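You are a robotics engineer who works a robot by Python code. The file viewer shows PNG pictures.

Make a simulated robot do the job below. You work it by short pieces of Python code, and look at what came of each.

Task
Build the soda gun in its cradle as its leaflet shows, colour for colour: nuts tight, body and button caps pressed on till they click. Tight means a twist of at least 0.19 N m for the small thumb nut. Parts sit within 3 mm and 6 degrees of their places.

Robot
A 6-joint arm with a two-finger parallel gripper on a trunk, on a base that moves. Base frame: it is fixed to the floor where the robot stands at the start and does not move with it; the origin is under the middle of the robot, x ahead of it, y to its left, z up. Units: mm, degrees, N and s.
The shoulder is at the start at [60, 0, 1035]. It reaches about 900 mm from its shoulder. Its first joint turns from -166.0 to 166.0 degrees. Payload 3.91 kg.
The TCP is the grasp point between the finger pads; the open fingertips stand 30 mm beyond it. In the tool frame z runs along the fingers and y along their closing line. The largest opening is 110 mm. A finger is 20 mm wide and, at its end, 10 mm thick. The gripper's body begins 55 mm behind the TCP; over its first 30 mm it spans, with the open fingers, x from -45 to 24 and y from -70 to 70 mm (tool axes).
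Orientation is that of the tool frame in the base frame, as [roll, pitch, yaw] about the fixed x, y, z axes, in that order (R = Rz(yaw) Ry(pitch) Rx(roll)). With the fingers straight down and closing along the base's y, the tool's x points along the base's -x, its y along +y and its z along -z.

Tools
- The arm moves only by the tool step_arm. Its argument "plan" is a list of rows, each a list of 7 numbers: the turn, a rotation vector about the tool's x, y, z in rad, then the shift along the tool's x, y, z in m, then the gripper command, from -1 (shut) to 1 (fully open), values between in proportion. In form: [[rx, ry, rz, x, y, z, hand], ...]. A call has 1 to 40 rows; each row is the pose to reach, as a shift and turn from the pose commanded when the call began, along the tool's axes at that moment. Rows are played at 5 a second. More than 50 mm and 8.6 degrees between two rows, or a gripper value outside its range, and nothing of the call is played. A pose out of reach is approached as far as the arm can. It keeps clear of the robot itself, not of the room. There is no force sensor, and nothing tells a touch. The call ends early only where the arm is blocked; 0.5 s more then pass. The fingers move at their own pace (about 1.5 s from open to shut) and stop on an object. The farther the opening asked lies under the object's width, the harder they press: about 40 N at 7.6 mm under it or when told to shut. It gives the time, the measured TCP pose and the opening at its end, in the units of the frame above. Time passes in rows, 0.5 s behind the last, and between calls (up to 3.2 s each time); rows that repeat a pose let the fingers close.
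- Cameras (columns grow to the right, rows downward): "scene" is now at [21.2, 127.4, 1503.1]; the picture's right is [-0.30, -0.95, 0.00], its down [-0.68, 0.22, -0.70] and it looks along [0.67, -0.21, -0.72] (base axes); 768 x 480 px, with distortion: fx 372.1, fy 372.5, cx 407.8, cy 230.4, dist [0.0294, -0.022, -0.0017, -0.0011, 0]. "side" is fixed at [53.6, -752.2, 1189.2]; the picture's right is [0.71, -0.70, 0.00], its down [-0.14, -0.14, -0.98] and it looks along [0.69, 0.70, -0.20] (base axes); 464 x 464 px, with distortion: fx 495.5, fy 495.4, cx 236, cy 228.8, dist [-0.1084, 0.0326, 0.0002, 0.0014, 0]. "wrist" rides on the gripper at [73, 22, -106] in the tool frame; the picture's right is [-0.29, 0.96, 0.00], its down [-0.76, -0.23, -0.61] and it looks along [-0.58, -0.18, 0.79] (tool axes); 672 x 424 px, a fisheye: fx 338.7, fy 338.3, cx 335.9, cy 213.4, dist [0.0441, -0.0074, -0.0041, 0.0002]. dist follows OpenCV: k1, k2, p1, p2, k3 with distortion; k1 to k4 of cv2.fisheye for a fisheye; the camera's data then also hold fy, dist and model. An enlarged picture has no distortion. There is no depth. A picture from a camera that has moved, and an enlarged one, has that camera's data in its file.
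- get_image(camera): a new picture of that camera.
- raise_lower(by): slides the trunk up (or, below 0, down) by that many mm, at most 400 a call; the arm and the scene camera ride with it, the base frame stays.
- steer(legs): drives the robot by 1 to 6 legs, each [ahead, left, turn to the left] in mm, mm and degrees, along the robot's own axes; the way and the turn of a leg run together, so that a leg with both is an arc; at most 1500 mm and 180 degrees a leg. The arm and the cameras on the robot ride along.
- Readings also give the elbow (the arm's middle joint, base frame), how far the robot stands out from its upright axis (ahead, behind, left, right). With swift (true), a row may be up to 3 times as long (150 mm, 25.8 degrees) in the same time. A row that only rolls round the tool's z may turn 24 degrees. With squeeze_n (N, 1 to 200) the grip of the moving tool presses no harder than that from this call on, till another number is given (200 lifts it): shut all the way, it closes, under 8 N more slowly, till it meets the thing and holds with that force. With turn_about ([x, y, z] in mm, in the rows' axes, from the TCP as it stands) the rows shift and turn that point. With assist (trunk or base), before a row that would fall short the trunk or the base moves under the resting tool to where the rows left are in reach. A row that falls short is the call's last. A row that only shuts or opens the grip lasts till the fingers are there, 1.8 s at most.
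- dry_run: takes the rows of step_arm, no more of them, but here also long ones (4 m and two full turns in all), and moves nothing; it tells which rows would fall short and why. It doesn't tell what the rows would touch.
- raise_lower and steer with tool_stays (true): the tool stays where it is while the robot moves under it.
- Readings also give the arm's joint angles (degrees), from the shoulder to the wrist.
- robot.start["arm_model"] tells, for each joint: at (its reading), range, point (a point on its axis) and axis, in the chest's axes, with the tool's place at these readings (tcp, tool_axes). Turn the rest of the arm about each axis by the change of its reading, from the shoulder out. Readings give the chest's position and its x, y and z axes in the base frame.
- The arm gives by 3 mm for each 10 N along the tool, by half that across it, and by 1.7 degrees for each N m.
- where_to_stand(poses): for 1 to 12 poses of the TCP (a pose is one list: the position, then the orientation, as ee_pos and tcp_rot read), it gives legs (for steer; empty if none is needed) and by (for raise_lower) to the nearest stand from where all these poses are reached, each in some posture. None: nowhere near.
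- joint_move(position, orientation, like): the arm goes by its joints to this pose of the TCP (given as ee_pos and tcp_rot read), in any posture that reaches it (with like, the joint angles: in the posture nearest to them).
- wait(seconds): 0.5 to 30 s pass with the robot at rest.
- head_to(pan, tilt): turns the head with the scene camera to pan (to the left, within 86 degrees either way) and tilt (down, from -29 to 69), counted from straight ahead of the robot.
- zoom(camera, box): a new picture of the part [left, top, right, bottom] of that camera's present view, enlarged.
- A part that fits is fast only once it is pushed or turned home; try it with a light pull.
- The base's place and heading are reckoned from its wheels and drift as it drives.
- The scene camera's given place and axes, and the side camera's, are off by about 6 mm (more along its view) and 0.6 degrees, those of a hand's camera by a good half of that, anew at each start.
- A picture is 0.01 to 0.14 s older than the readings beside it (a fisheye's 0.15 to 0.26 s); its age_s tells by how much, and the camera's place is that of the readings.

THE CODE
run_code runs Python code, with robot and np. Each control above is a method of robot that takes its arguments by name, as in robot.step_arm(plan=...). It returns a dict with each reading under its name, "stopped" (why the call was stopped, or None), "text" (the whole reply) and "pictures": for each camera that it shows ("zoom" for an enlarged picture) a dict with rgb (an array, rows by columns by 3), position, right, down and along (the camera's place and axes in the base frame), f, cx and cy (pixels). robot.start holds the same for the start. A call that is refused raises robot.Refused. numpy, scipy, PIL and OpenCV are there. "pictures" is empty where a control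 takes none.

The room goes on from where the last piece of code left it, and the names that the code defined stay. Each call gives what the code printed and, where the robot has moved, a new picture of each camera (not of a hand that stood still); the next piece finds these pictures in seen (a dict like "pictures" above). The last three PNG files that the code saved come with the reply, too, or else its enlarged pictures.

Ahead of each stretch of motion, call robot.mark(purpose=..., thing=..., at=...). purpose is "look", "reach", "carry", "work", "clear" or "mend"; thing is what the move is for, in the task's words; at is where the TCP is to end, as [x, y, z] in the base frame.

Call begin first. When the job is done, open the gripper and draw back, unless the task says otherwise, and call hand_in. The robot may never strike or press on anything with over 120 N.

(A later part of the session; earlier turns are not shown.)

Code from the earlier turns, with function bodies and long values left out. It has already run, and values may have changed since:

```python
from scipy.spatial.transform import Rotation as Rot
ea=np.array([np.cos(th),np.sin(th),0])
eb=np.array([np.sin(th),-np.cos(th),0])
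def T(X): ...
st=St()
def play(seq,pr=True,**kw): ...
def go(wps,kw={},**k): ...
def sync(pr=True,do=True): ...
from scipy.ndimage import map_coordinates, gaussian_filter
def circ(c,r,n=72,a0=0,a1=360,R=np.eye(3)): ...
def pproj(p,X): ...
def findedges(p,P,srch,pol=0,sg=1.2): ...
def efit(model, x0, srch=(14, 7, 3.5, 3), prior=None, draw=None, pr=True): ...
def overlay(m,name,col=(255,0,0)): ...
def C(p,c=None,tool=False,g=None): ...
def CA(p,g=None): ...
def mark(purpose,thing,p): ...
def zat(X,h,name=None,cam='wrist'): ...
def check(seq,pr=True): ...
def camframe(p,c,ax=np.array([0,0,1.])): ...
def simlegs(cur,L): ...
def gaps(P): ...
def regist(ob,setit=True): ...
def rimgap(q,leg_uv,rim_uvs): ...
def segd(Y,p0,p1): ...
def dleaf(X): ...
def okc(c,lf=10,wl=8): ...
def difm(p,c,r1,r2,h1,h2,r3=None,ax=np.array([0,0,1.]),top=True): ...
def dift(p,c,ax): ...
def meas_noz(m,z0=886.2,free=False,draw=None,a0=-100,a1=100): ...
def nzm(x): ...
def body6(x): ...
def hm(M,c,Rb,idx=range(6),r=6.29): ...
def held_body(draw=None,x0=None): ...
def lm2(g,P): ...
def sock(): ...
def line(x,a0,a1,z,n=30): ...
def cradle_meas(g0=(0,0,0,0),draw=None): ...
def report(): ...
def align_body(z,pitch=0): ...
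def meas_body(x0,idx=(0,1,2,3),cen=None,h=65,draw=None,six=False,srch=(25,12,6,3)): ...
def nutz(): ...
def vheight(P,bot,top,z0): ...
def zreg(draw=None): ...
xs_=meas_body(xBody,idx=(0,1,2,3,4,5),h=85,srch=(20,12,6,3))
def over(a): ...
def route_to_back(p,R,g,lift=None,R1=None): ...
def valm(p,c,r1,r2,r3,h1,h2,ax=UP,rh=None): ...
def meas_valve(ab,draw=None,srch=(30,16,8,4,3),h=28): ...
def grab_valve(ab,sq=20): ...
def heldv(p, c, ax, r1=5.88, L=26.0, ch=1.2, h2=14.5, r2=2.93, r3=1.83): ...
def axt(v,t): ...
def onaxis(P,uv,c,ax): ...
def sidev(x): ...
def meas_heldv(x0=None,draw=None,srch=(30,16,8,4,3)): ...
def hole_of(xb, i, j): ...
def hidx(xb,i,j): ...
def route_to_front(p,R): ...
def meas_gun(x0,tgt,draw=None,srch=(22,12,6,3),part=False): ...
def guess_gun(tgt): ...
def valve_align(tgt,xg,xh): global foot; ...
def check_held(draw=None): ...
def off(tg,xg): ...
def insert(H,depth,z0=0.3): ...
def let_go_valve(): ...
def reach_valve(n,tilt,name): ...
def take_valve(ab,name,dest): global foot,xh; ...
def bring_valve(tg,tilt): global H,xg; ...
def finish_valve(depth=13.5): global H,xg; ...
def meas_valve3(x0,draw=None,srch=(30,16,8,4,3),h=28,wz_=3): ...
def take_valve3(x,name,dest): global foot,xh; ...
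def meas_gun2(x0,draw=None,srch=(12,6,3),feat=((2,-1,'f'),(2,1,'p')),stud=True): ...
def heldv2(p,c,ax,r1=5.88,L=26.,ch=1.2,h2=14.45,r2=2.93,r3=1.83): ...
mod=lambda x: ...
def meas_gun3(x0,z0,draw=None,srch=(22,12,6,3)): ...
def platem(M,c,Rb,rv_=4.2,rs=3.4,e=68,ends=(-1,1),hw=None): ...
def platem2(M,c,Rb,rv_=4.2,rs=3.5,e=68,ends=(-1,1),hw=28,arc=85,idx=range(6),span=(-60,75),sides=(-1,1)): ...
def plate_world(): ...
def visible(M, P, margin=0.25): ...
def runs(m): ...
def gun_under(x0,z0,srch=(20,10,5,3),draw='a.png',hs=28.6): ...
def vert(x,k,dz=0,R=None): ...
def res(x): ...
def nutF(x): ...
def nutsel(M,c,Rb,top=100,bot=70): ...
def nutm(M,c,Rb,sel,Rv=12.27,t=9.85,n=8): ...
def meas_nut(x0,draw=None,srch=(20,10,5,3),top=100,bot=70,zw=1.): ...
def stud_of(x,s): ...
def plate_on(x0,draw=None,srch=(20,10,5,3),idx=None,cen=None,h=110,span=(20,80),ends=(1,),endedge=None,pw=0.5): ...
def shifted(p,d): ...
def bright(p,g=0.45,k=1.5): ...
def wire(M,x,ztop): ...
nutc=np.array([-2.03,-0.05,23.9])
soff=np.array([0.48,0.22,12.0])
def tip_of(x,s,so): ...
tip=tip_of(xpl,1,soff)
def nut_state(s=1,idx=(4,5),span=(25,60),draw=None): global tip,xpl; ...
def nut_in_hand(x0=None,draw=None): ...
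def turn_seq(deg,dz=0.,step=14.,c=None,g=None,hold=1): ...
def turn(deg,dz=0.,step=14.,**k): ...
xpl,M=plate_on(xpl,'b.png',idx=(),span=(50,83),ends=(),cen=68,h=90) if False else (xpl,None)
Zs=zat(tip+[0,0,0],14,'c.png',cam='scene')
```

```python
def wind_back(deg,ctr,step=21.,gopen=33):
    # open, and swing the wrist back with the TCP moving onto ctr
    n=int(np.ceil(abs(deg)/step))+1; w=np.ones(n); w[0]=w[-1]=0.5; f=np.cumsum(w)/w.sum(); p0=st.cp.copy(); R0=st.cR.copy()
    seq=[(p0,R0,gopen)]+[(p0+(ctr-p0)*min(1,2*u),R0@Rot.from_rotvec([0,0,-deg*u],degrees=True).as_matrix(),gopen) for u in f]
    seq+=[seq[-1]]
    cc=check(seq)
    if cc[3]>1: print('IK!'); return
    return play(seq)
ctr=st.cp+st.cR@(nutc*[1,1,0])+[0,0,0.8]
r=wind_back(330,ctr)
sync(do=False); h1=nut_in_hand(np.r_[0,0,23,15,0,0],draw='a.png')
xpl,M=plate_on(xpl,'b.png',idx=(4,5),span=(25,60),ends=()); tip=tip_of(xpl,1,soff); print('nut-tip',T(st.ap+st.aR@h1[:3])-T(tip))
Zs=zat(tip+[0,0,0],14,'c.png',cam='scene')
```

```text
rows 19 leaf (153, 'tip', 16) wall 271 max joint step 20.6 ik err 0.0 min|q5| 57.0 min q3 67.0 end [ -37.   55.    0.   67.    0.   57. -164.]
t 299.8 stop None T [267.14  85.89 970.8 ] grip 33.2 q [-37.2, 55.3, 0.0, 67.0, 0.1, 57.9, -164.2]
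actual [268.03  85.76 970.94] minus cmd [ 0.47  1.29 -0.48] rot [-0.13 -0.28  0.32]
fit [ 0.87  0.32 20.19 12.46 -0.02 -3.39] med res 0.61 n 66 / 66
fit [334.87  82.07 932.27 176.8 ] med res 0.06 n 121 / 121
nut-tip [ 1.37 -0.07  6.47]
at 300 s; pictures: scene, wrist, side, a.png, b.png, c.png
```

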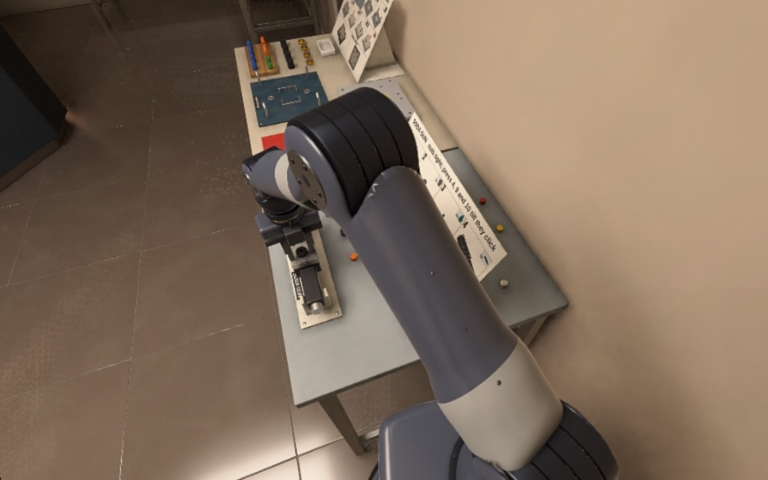

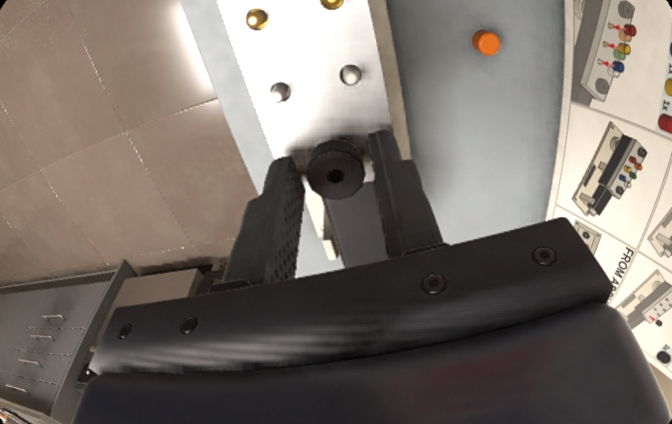

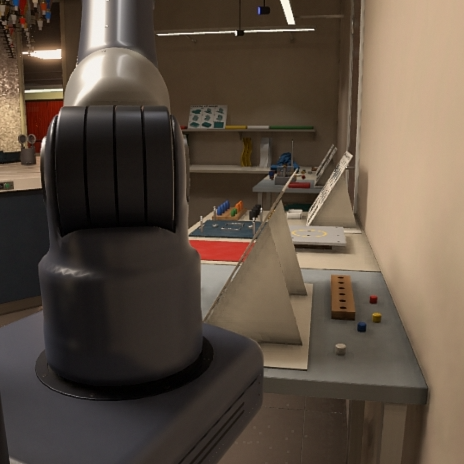

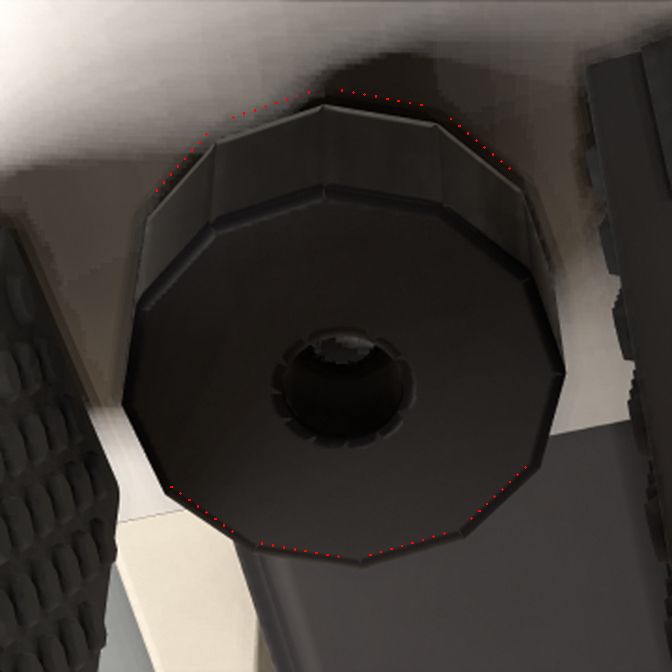

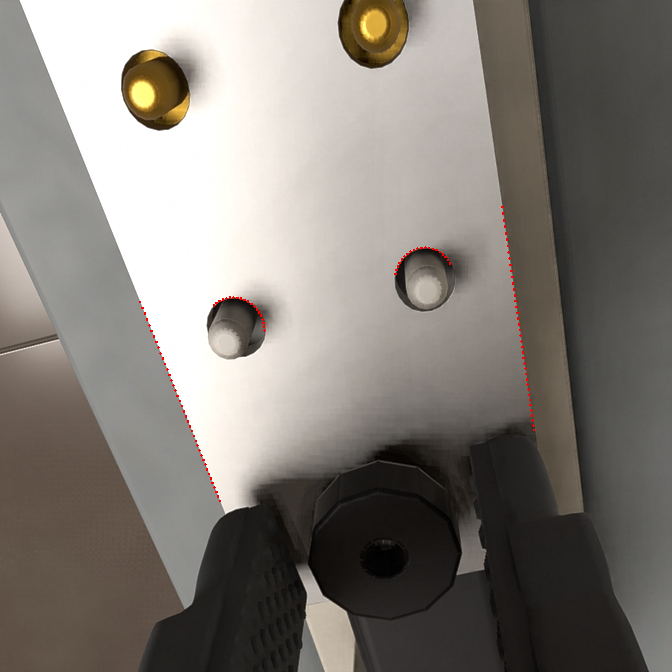

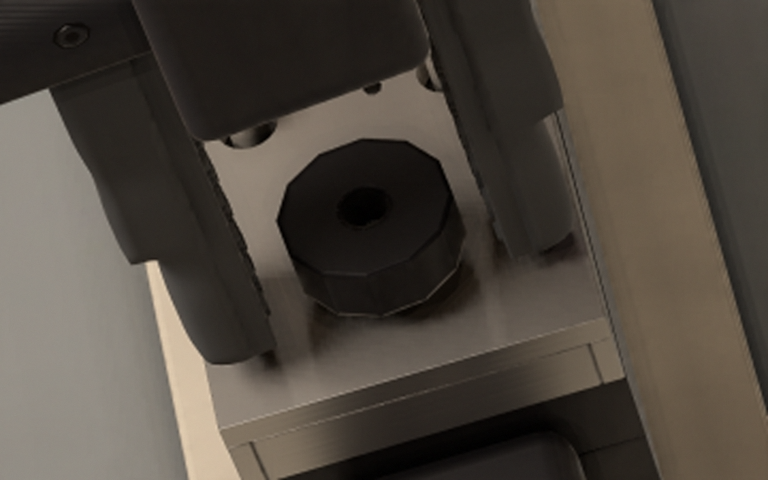

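```python
def scene_nut(name='c.png'):
    # height of the nut's top over the plate from one enlarged scene picture
    global xs_
    Z=zat(tip0+[0,0,0],14,None,cam='scene'); Sc=CA(Z); Sc['_g']=gaussian_filter(np.sqrt(Sc['rgb'].astype(float)+8)*16,(1.2,1.2,0))
    return Z,Sc
tip0=tip.copy()
cs=st.aR.T@(tip-st.ap); print('stud in tool',cs)
cs=cs*[1,1,0]; p=st.cp+st.cR[:,1]*cs[1]*0.7; cs[1]=0
st.cR=st.cR@Rot.from_rotvec([0,0,0],degrees=True).as_matrix()
play([(p,st.cR,0)],squeeze_n=25)
r=turn(330,-0.9,step=20,c=cs,hold=2)
sync(do=False); h1=nut_in_hand(np.r_[cs[0],0,21,15,0,0],draw='a.png')
xpl,M=plate_on(np.r_[xpl[:3],179.2],'b.png',idx=(4,5),span=(20,50),ends=(),cen=35); tip=tip_of(xpl,1,soff); print('nut-tip',T(st.ap+st.aR@h1[:3])-T(tip))
Zs=zat(tip0,14,'c.png',cam='scene')
```

```text
stud in tool [-0.47  0.22 26.67]
t 300.9 stop None T [267.03  86.06 971.8 ] grip 23.2 q [-37.2, 55.1, 0.0, 67.3, 0.1, 57.5, -163.9]
rows 20 leaf (160, 'hand', 3) wall 271 max joint step 19.4 ik err 0.0 min|q5| 57.0 min q3 67.0 end [-37.  55.   0.  67.   0.  57. 166.]
t 305.0 stop None T [267.49  86.98 970.  ] grip 22.9 q [-37.2, 55.3, 0.0, 67.2, 0.2, 57.7, 166.1]
actual [267.74  86.27 969.02] minus cmd [ 0.25  1.88 -1.49] rot [ 0.03 -0.27 -0.06]
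fit [-0.   -0.14 20.82 16.14 -0.05  0.18] med res 0.15 n 63 / 66
fit [336.87  82.03 941.13 179.85] med res 0.18 n 85 / 121
nut-tip [-1.78  3.72 -4.93]
at 305 s; pictures: scene, wrist, side, a.png, b.png, c.png
```

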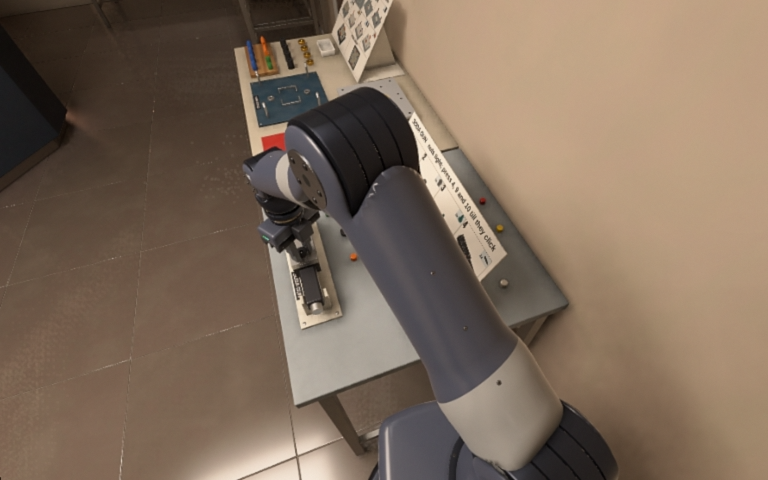

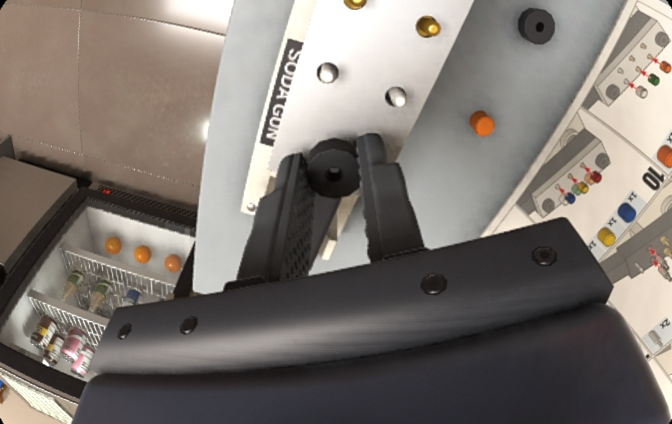

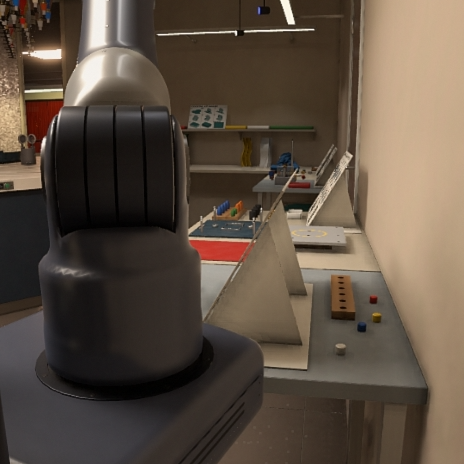

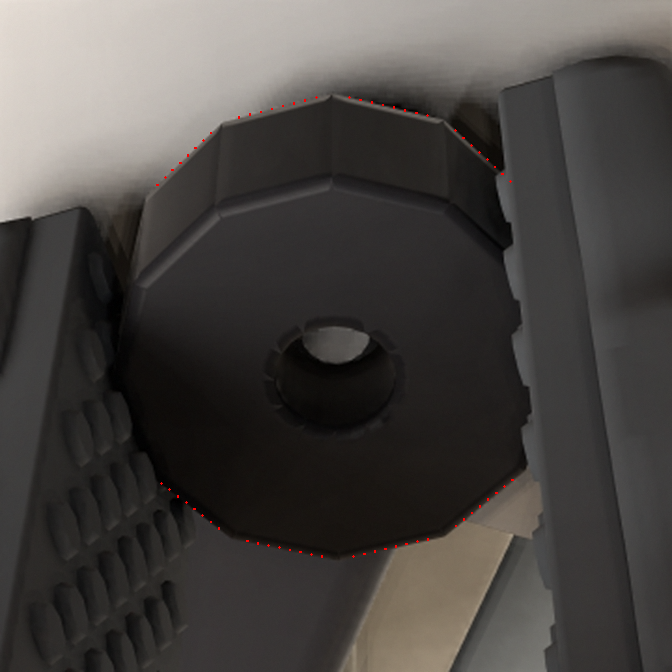

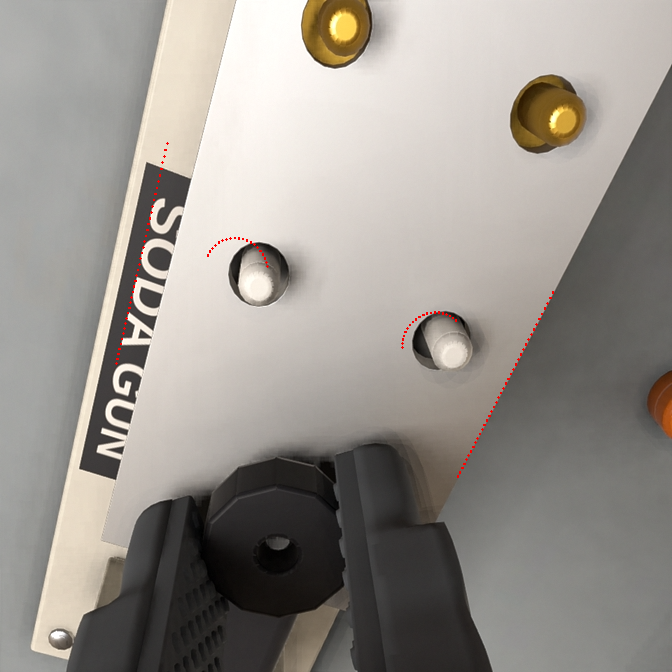

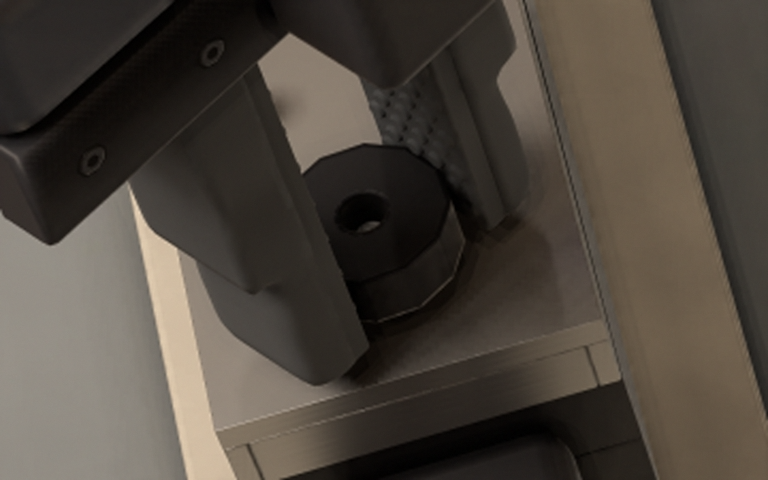

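```python
def cycle(deg=330,dz=-0.9,up=0.9,back=330):
    global h1
    r=wind_back(back,st.cp+st.cR@cs+[0,0,up]); 
    play([(st.cp,st.cR,0)],squeeze_n=25)
    r=turn(deg,dz,step=20,c=cs,hold=2)
    sync(do=False); h1=nut_in_hand(np.r_[0,0,21,15,0,0],draw='a.png')
    return zat(tip0,14,'c.png',cam='scene')
cs=np.array([0.,0,0])
Zs=cycle()
```

```text
rows 19 leaf (153, 'tip', 16) wall 270 max joint step 20.6 ik err 0.0 min|q5| 57.0 min q3 67.0 end [ -37.   55.    0.   67.    0.   58. -164.]
t 309.4 stop None T [266.7   85.11 970.8 ] grip 33.2 q [-37.3, 55.0, 0.0, 67.4, 0.2, 57.6, -164.1]
t 310.4 stop None T [266.92  85.5  970.4 ] grip 23.3 q [-37.3, 55.1, 0.0, 67.4, -0.1, 57.4, -163.9]
rows 20 leaf (161, 'hand', 3) wall 271 max joint step 19.4 ik err 0.0 min|q5| 57.0 min q3 67.0 end [-37.  55.   0.  67.   0.  57. 166.]
t 314.5 stop None T [267.63  86.59 970.  ] grip 22.7 q [-37.1, 55.1, 0.0, 67.6, 0.0, 57.3, 166.2]
actual [265.89  87.1  971.2 ] minus cmd [-1.6   2.71  0.68] rot [-0.06  0.02 -0.07]
fit [ 0.72 -0.14 21.67  8.83 -0.02 -0.01] med res 0.16 n 64 / 66
at 315 s; pictures: scene, wrist, side, a.png, c.png
```

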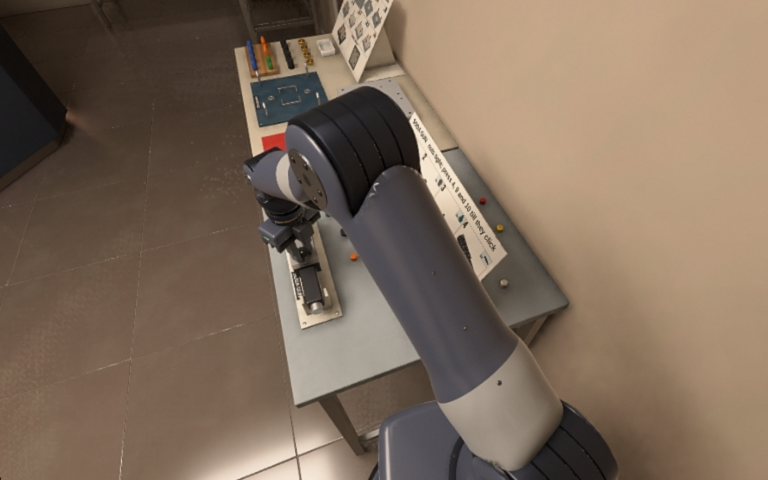

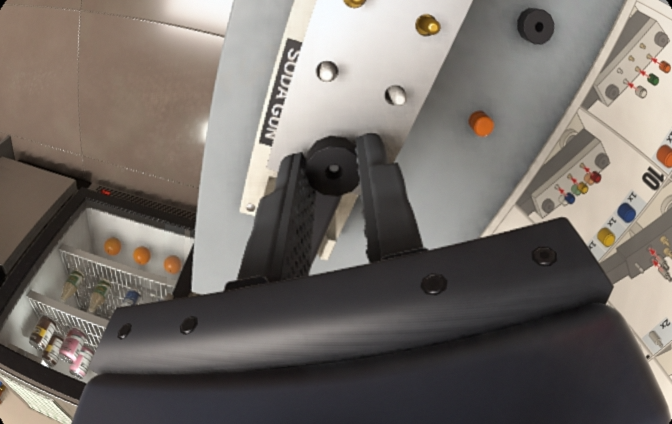

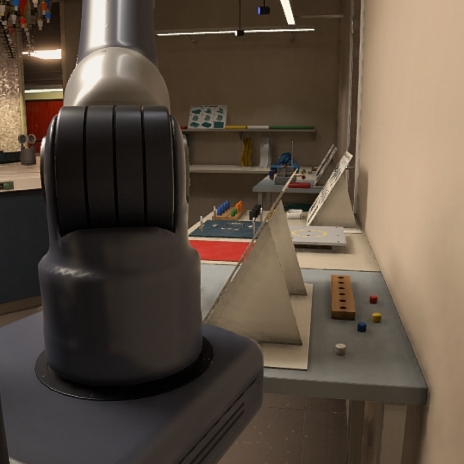

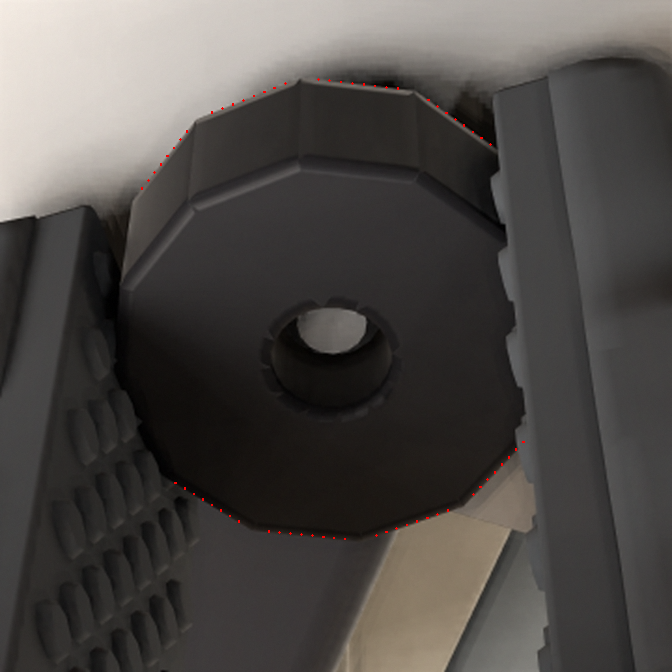

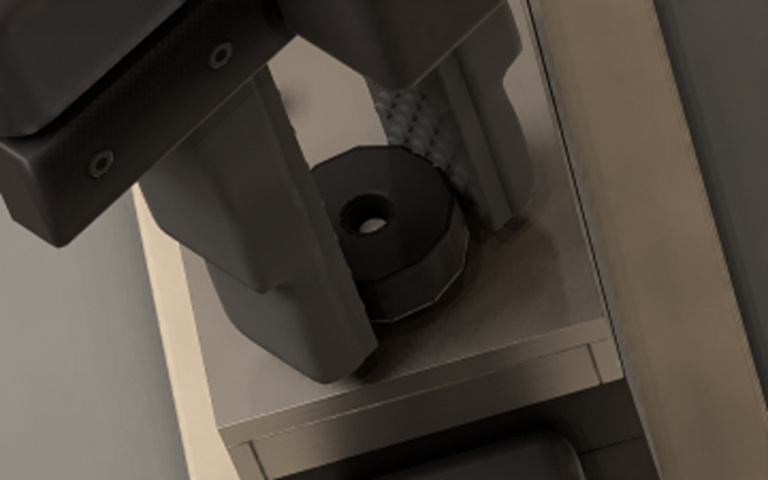

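```python
def nut_angle(h):
    v=st.aR@(Rot.from_rotvec([0,0,h[3]],degrees=True).as_matrix()[:,0]); return np.degrees(np.arctan2(v@eb,v@ea))%30
print('world angle',nut_angle(h1))
r=wind_back(306,st.cp+st.cR@np.array([0.4,0,0])+[0,0,0.6])
play([(st.cp,st.cR,0)],squeeze_n=25)
sync(do=False); h1=nut_in_hand(np.r_[0,0,22,15,0,0]); print('world angle',nut_angle(h1))
r=turn(45,-0.1,step=12,c=cs,hold=1)
sync(do=False)
for a0 in (0,8,15,22):
    h1=nut_in_hand(np.r_[0,0,22,a0,0,0],draw='a.png'); print('world angle',nut_angle(h1))
Zs=zat(tip0,14,'c.png',cam='scene')
```

```text
world angle 2.905862111580234
rows 18 leaf (154, 'tip', 8) wall 271 max joint step 20.4 ik err 0.0 min|q5| 57.0 min q3 67.0 end [ -37.   55.    0.   67.    0.   58. -140.]
t 318.5 stop None T [267.61  86.09 970.7 ] grip 33.3 q [-37.2, 55.2, 0.0, 67.3, -0.1, 57.5, -140.0]
t 319.5 stop None T [267.56  85.81 970.9 ] grip 23.2 q [-37.1, 55.2, 0.0, 67.3, 0.2, 57.6, -140.3]
actual [268.21  85.76 969.45] minus cmd [ 0.39  1.6  -1.66] rot [ 0.21 -0.18  0.24]
fit [-0.07 -0.13 21.58 15.25 -0.03  0.03] med res 0.06 n 66 / 66
world angle 3.007953465284963
rows 6 leaf (161, 'hand', 4) wall 271 max joint step 11.2 ik err 0.0 min|q5| 57.0 min q3 67.0 end [-37.  55.   0.  67.   0.  57. -95.]
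t 321.0 stop None T [267.97  86.45 969.8 ] grip 23.0 q [-37.2, 55.2, 0.0, 67.4, -0.1, 57.4, -95.0]
actual [267.46  84.77 969.59] minus cmd [-0.36  0.61 -1.43] rot [0.   0.05 0.19]
fit [  0.04  -0.11  21.36 -13.89  -0.01   0.11] med res 0.16 n 46 / 50
world angle 18.91784423934287
fit [-0.08 -0.13 21.58 15.76  0.01 -0.06] med res 0.07 n 65 / 66
world angle 18.565730839633133
fit [-0.08 -0.12 21.57 15.77  0.01 -0.04] med res 0.06 n 64 / 66
world angle 18.577981523640744
fit [-0.08 -0.12 21.57 15.76  0.01 -0.05] med res 0.06 n 64 / 66
world angle 18.56945850402309
at 321 s; pictures: scene, wrist, side, a.png, c.png
```

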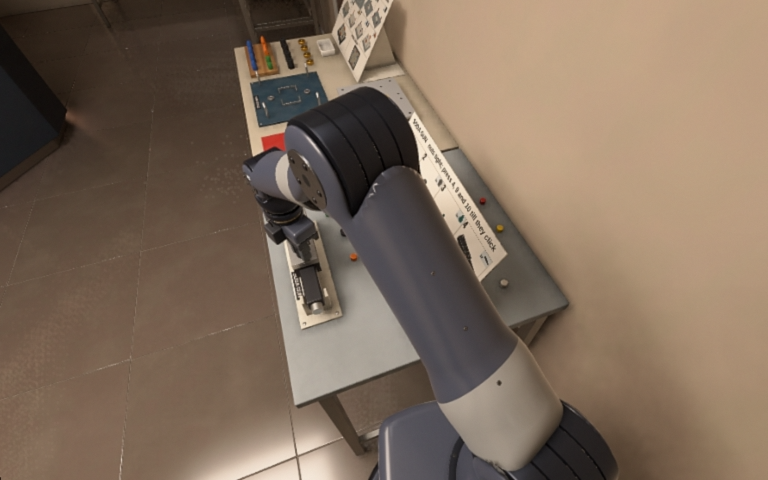

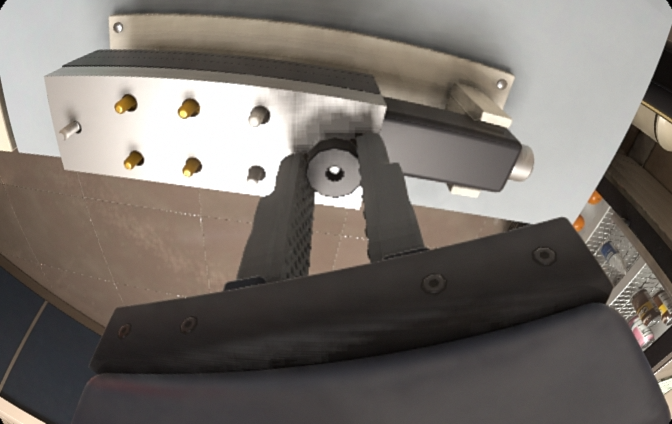

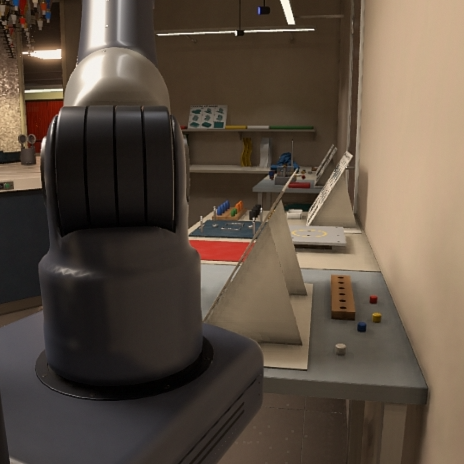

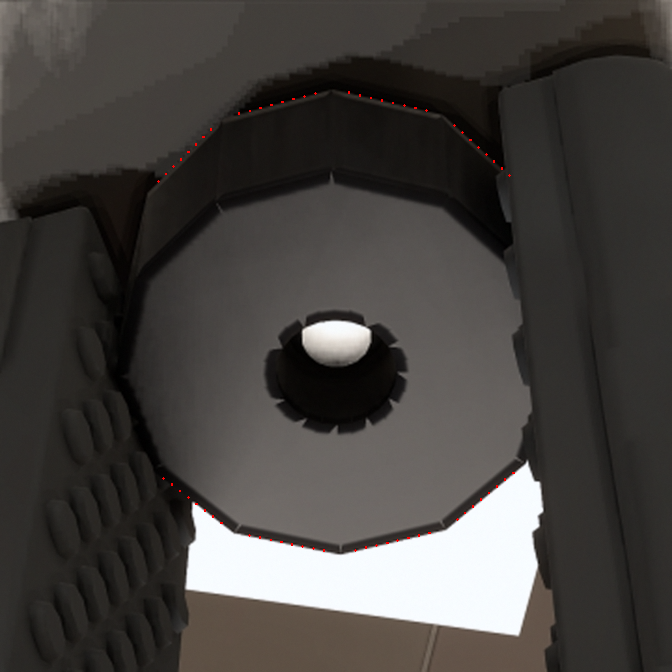

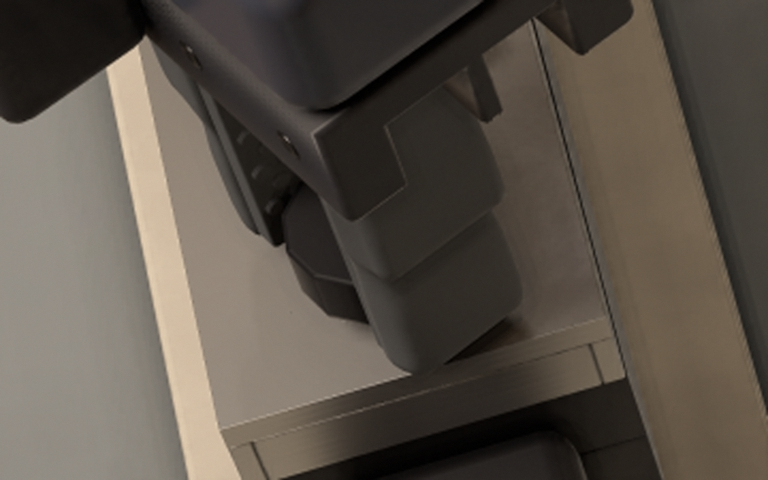

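```python
def nut_now(draw='a.png'):
    sync(do=False); best=None
    Mt=C(zat(st.ap+st.aR@[0,0,25],40),tool=True)
    def fr(x): 
        R_=Rot.from_rotvec([0,0,x[3]],degrees=True).as_matrix()@np.diag([1.,-1,-1]); return np.array(x[:3]),R_
    for a0 in (15,7.5,22.5,0):
        x0=np.r_[0,0,22,a0]; sel=nutsel(Mt,*fr(x0),128,52); mod=lambda x:nutm(Mt,*fr(x),sel,12.52,10.05)
        x=efit(mod,x0,srch=(24,14,8,4,3),pr=False,prior=lambda x:[x[1]*3])
        sc=0
        for p,P,_ in mod(x):
            E,N,wt=findedges(p,P,3); sc+=(wt*(np.abs(((pproj(p,P)-E)*N).sum(1))<0.8)).sum()
        sc/=8*len(sel)
        if best is None or sc>best[0]+.02: best=(sc,x,mod(x))
    sc,x,m=best; overlay(m,draw); print('nut in hand',x,'score',round(sc,2),'world angle',round(nut_angle(x),1),'grip',st.r['grip_width'],'J6',st.r['joint angles'][-1]); return x
r=turn(135,-0.4,step=18,c=cs,hold=2); h1=nut_now()
if abs(h1[3]-15.5)<2.5:
    r=turn(126,-0.35,step=18,c=cs,hold=2); h1=nut_now()
Zs=zat(tip0,14,'c.png',cam='scene')
```

```text
rows 11 leaf (161, 'hand', 0) wall 271 max joint step 16.9 ik err 0.0 min|q5| 57.0 min q3 67.0 end [-37.  55.   0.  67.   0.  57.  40.]
t 323.5 stop None T [267.69  86.14 969.6 ] grip 23.0 q [-37.3, 55.2, 0.0, 67.4, -0.1, 57.4, 40.2]
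actual [268.22  84.83 969.68] minus cmd [ 0.41  0.68 -0.94] rot [-0.13 -0.02  0.15]
nut in hand [-1.03 -0.4  22.84 16.75] score 0.95 world angle 4.6 grip 23.0 J6 40.2
rows 10 leaf (169, 'tip', 0) wall 271 max joint step 18.0 ik err 0.0 min|q5| 57.0 min q3 67.0 end [-37.  55.   0.  67.   0.  57. 166.]
t 325.5 stop None T [268.19  86.84 969.2 ] grip 22.5 q [-37.1, 55.3, 0.0, 67.4, 0.2, 57.2, 166.1]
actual [267.47  85.11 968.56] minus cmd [-0.34  0.95 -1.7 ] rot [ 0.2  -0.04 -0.21]
nut in hand [ -0.29  -0.13  21.89 -10.07] score 0.81 world angle 14.1 grip 22.5 J6 166.1
at 326 s; pictures: scene, wrist, side, a.png, c.png
```

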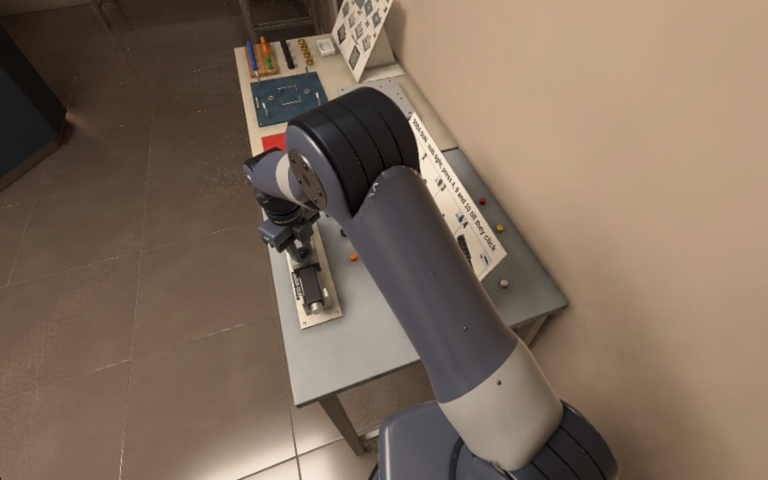

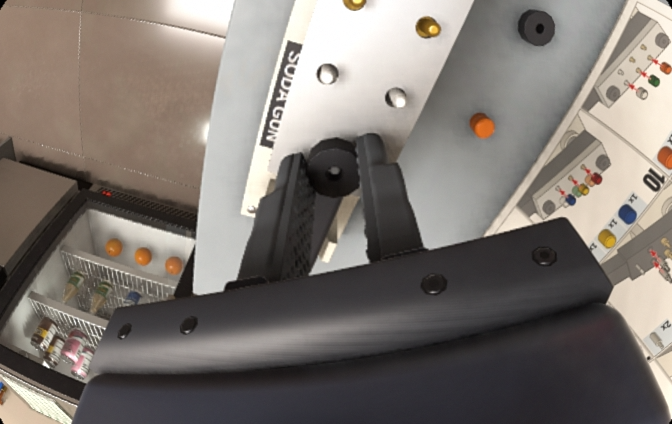

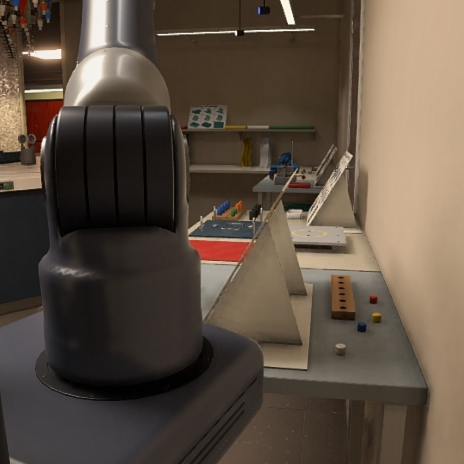

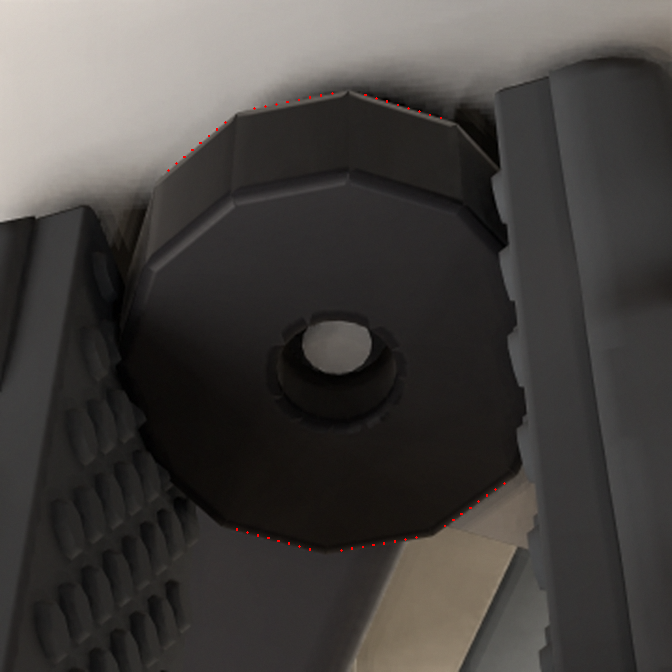

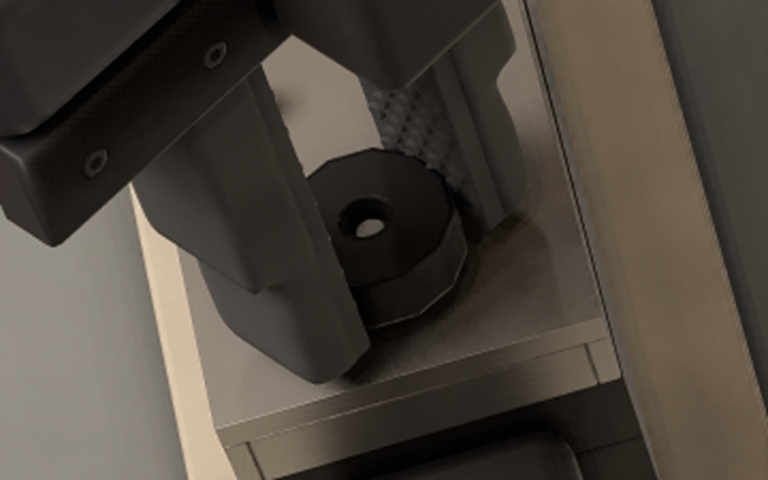

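```python
r=wind_back(325,st.cp+[0,0,0.3])
play([(st.cp,st.cR,0)],squeeze_n=30)
h1=nut_now()
for k in range(3):
    a_prev=h1[3]
    r=turn(75,-0.2,step=15,c=cs,hold=2); h1=nut_now()
    lag=(h1[3]-a_prev+15)%30-15; print('lag',lag)
    if abs(lag)>2.5: break
Zs=zat(tip0,14,'c.png',cam='scene')
```

```text
rows 19 leaf (153, 'tip', 18) wall 271 max joint step 20.3 ik err 0.0 min|q5| 57.0 min q3 67.0 end [ -37.   55.    0.   67.    0.   57. -159.]
t 329.8 stop None T [268.69  86.82 969.5 ] grip 32.7 q [-37.1, 55.2, 0.0, 67.3, 0.1, 57.2, -159.4]
t 330.6 stop None T [268.6   86.76 969.6 ] grip 23.2 q [-37.1, 55.4, 0.0, 67.1, 0.2, 57.6, -159.1]
actual [268.23  85.   969.4 ] minus cmd [ 0.41  0.84 -1.17] rot [ 0.05 -0.06  0.03]
nut in hand [-0.55 -0.13 22.25 14.74] score 0.88 world angle 13.7 grip 23.2 J6 -159.1
rows 8 leaf (160, 'hand', 4) wall 271 max joint step 15.0 ik err 0.0 min|q5| 57.0 min q3 67.0 end [-37.  55.   0.  67.   0.  57. -84.]
t 332.4 stop None T [268.13  86.56 969.5 ] grip 22.7 q [-37.3, 55.1, 0.0, 67.6, -0.2, 56.9, -83.7]
actual [267.64  86.33 970.13] minus cmd [-0.17  2.17 -0.24] rot [-0.06  0.26  0.14]
nut in hand [-0.71 -0.14 22.24  8.99] score 0.93 world angle 22.8 grip 22.7 J6 -83.7
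lag -5.754432559557994
at 332 s; pictures: scene, wrist, side, a.png, c.png
```

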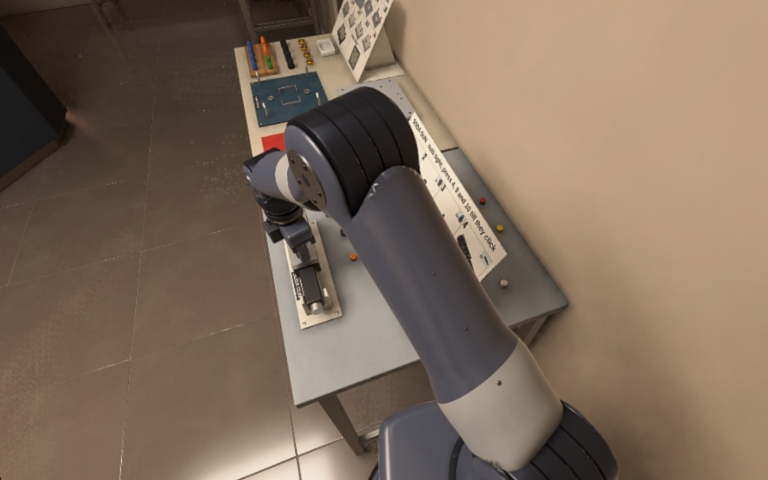

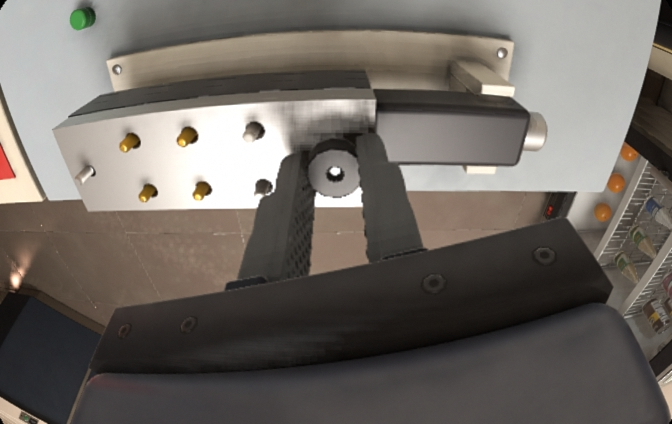

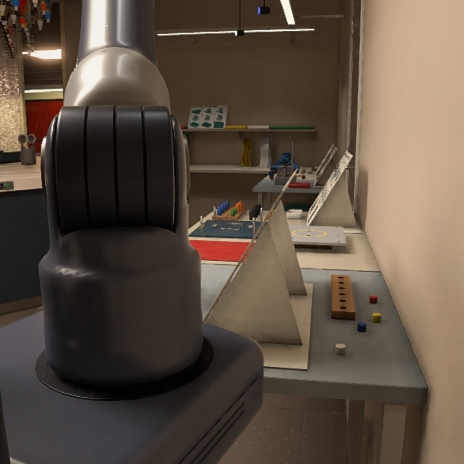

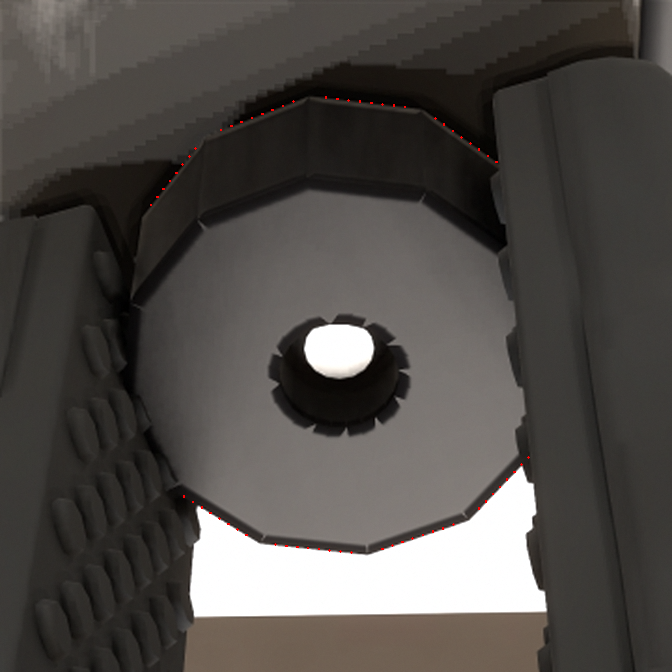

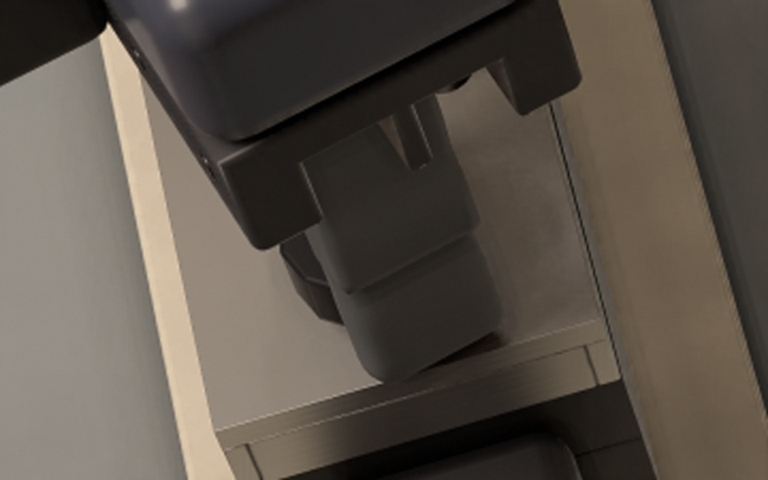

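```python
def stage(deg,step=12):
    global h1
    w0=nut_angle(h1); a_prev=h1[3]
    r=turn(deg,-deg/360,step=step,c=cs,hold=2); h1=nut_now()
    lag=(h1[3]-a_prev+15)%30-15; mv=(nut_angle(h1)-w0+15)%30-15; print('lag',round(lag,1),'nut moved (mod 30)',round(mv,1)); return lag,mv
lag,mv=stage(45)
```

```text
rows 7 leaf (163, 'hand', 0) wall 271 max joint step 11.2 ik err 0.0 min|q5| 57.0 min q3 67.0 end [-37.  55.   0.  67.   0.  57. -39.]
t 334.3 stop None T [266.62  85.42 969.2 ] grip 22.7 q [-37.4, 55.2, 0.0, 67.5, -0.4, 57.2, -38.7]
actual [268.23  85.23 969.14] minus cmd [ 0.42  1.07 -1.1 ] rot [-0.44  0.15  0.15]
nut in hand [-0.66 -0.12 22.18  8.81] score 0.98 world angle 7.7 grip 22.7 J6 -38.7
lag -0.2 nut moved (mod 30) 14.8
at 334 s; pictures: scene, wrist, side, a.png
```

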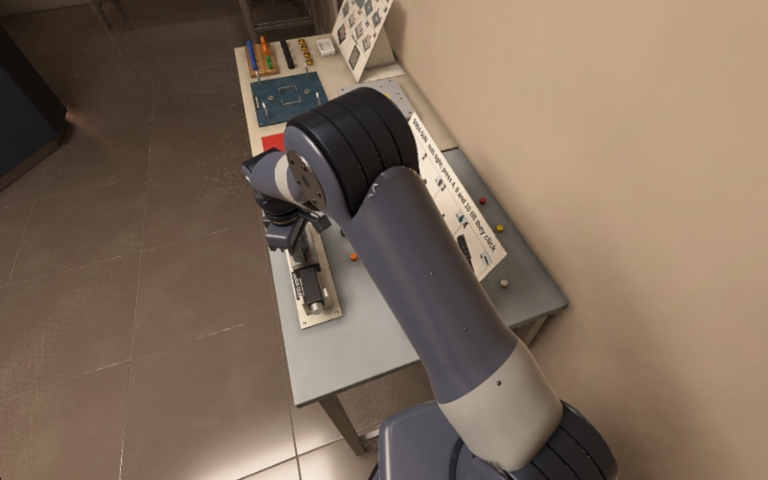

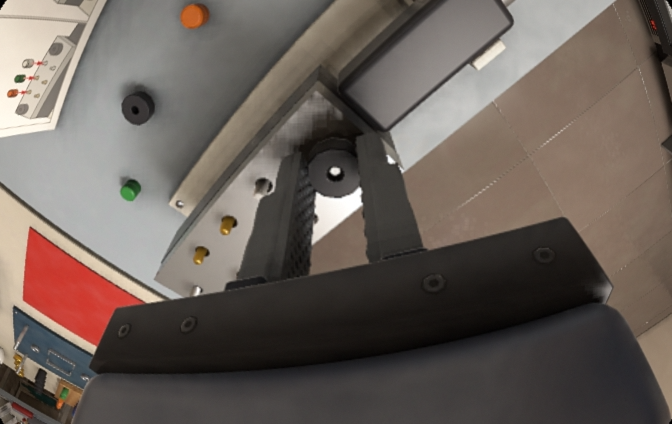

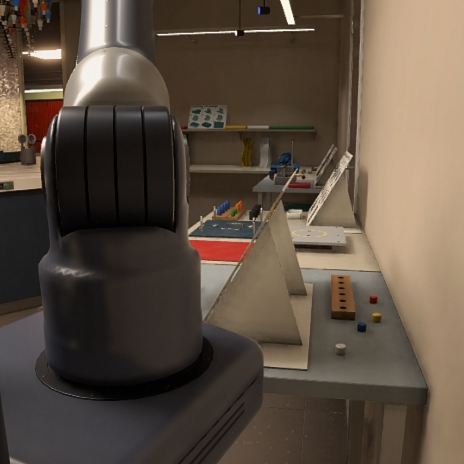

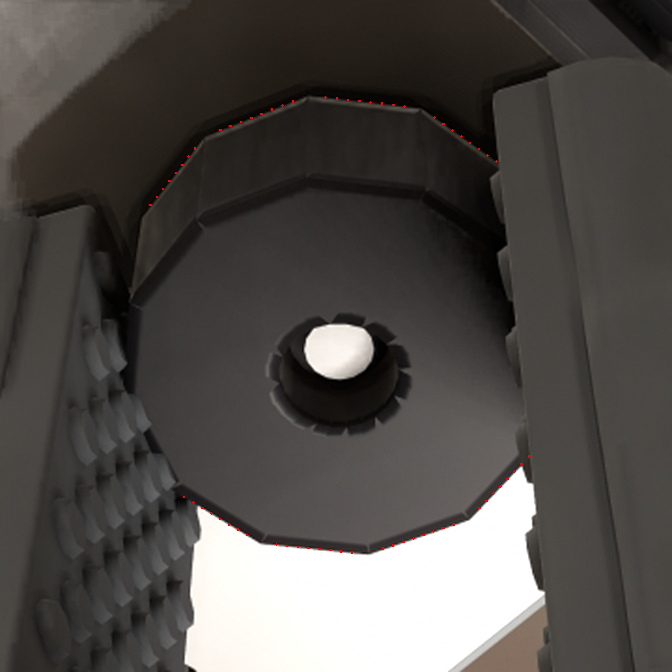

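```python
def tip_depth(d0=2.7,draw=None):
    c=h1[:3]; Mt=C(zat(st.ap+st.aR@[0,0,25],40),tool=True); up=np.array([0,0,-1.]); F,_=camframe(Mt,c,up)
    y=efit(lambda y:[(Mt,circ(c-up*y[0]+F[:,1]*y[1],1.96,20,110,250,F),0)],[d0,0],srch=(10,5,3),pr=False,draw=draw); print('tip depth',y); return y[0]
dd=tip_depth()
lag,mv=stage(105,15); dd=tip_depth(dd-.3)
if abs(lag)<2.5:
    lag,mv=stage(99,15); dd=tip_depth(dd-.3,'b.png')
Zs=zat(tip0,14,'c.png',cam='scene')
```

```text
tip depth [2.81 0.02]
rows 10 leaf (167, 'tip', 3) wall 271 max joint step 15.0 ik err 0.0 min|q5| 57.0 min q3 67.0 end [-37.  55.   0.  67.   0.  57.  66.]
t 336.4 stop None T [268.39  86.01 969.6 ] grip 23.6 q [-37.1, 55.3, 0.0, 67.1, 0.2, 57.8, 65.8]
actual [268.78  85.24 970.39] minus cmd [0.97 1.08 0.44] rot [ 0.1  -0.29  0.21]
nut in hand [-1.42 -0.43 24.23  6.68] score 0.98 world angle 20.5 grip 23.6 J6 65.8
lag -2.1 nut moved (mod 30) 12.8
tip depth [2.88 0.01]
rows 10 leaf (169, 'hand', 7) wall 271 max joint step 14.1 ik err 0.0 min|q5| 57.0 min q3 67.0 end [-37.  55.   0.  67.   0.  57. 165.]
t 338.6 stop None T [267.17  86.03 970.7 ] grip 22.7 q [-37.2, 55.1, 0.0, 67.4, -0.1, 57.4, 165.1]
actual [270.27  86.82 970.34] minus cmd [2.46 2.66 0.67] rot [-0.13  0.09  0.04]
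nut in hand [-0.53 -0.14 23.9  -1.65] score 0.88 world angle 21.3 grip 22.7 J6 165.1
lag -8.3 nut moved (mod 30) 0.8
tip depth [2.67 0.02]
at 339 s; pictures: scene, wrist, side, a.png, b.png, c.png
```

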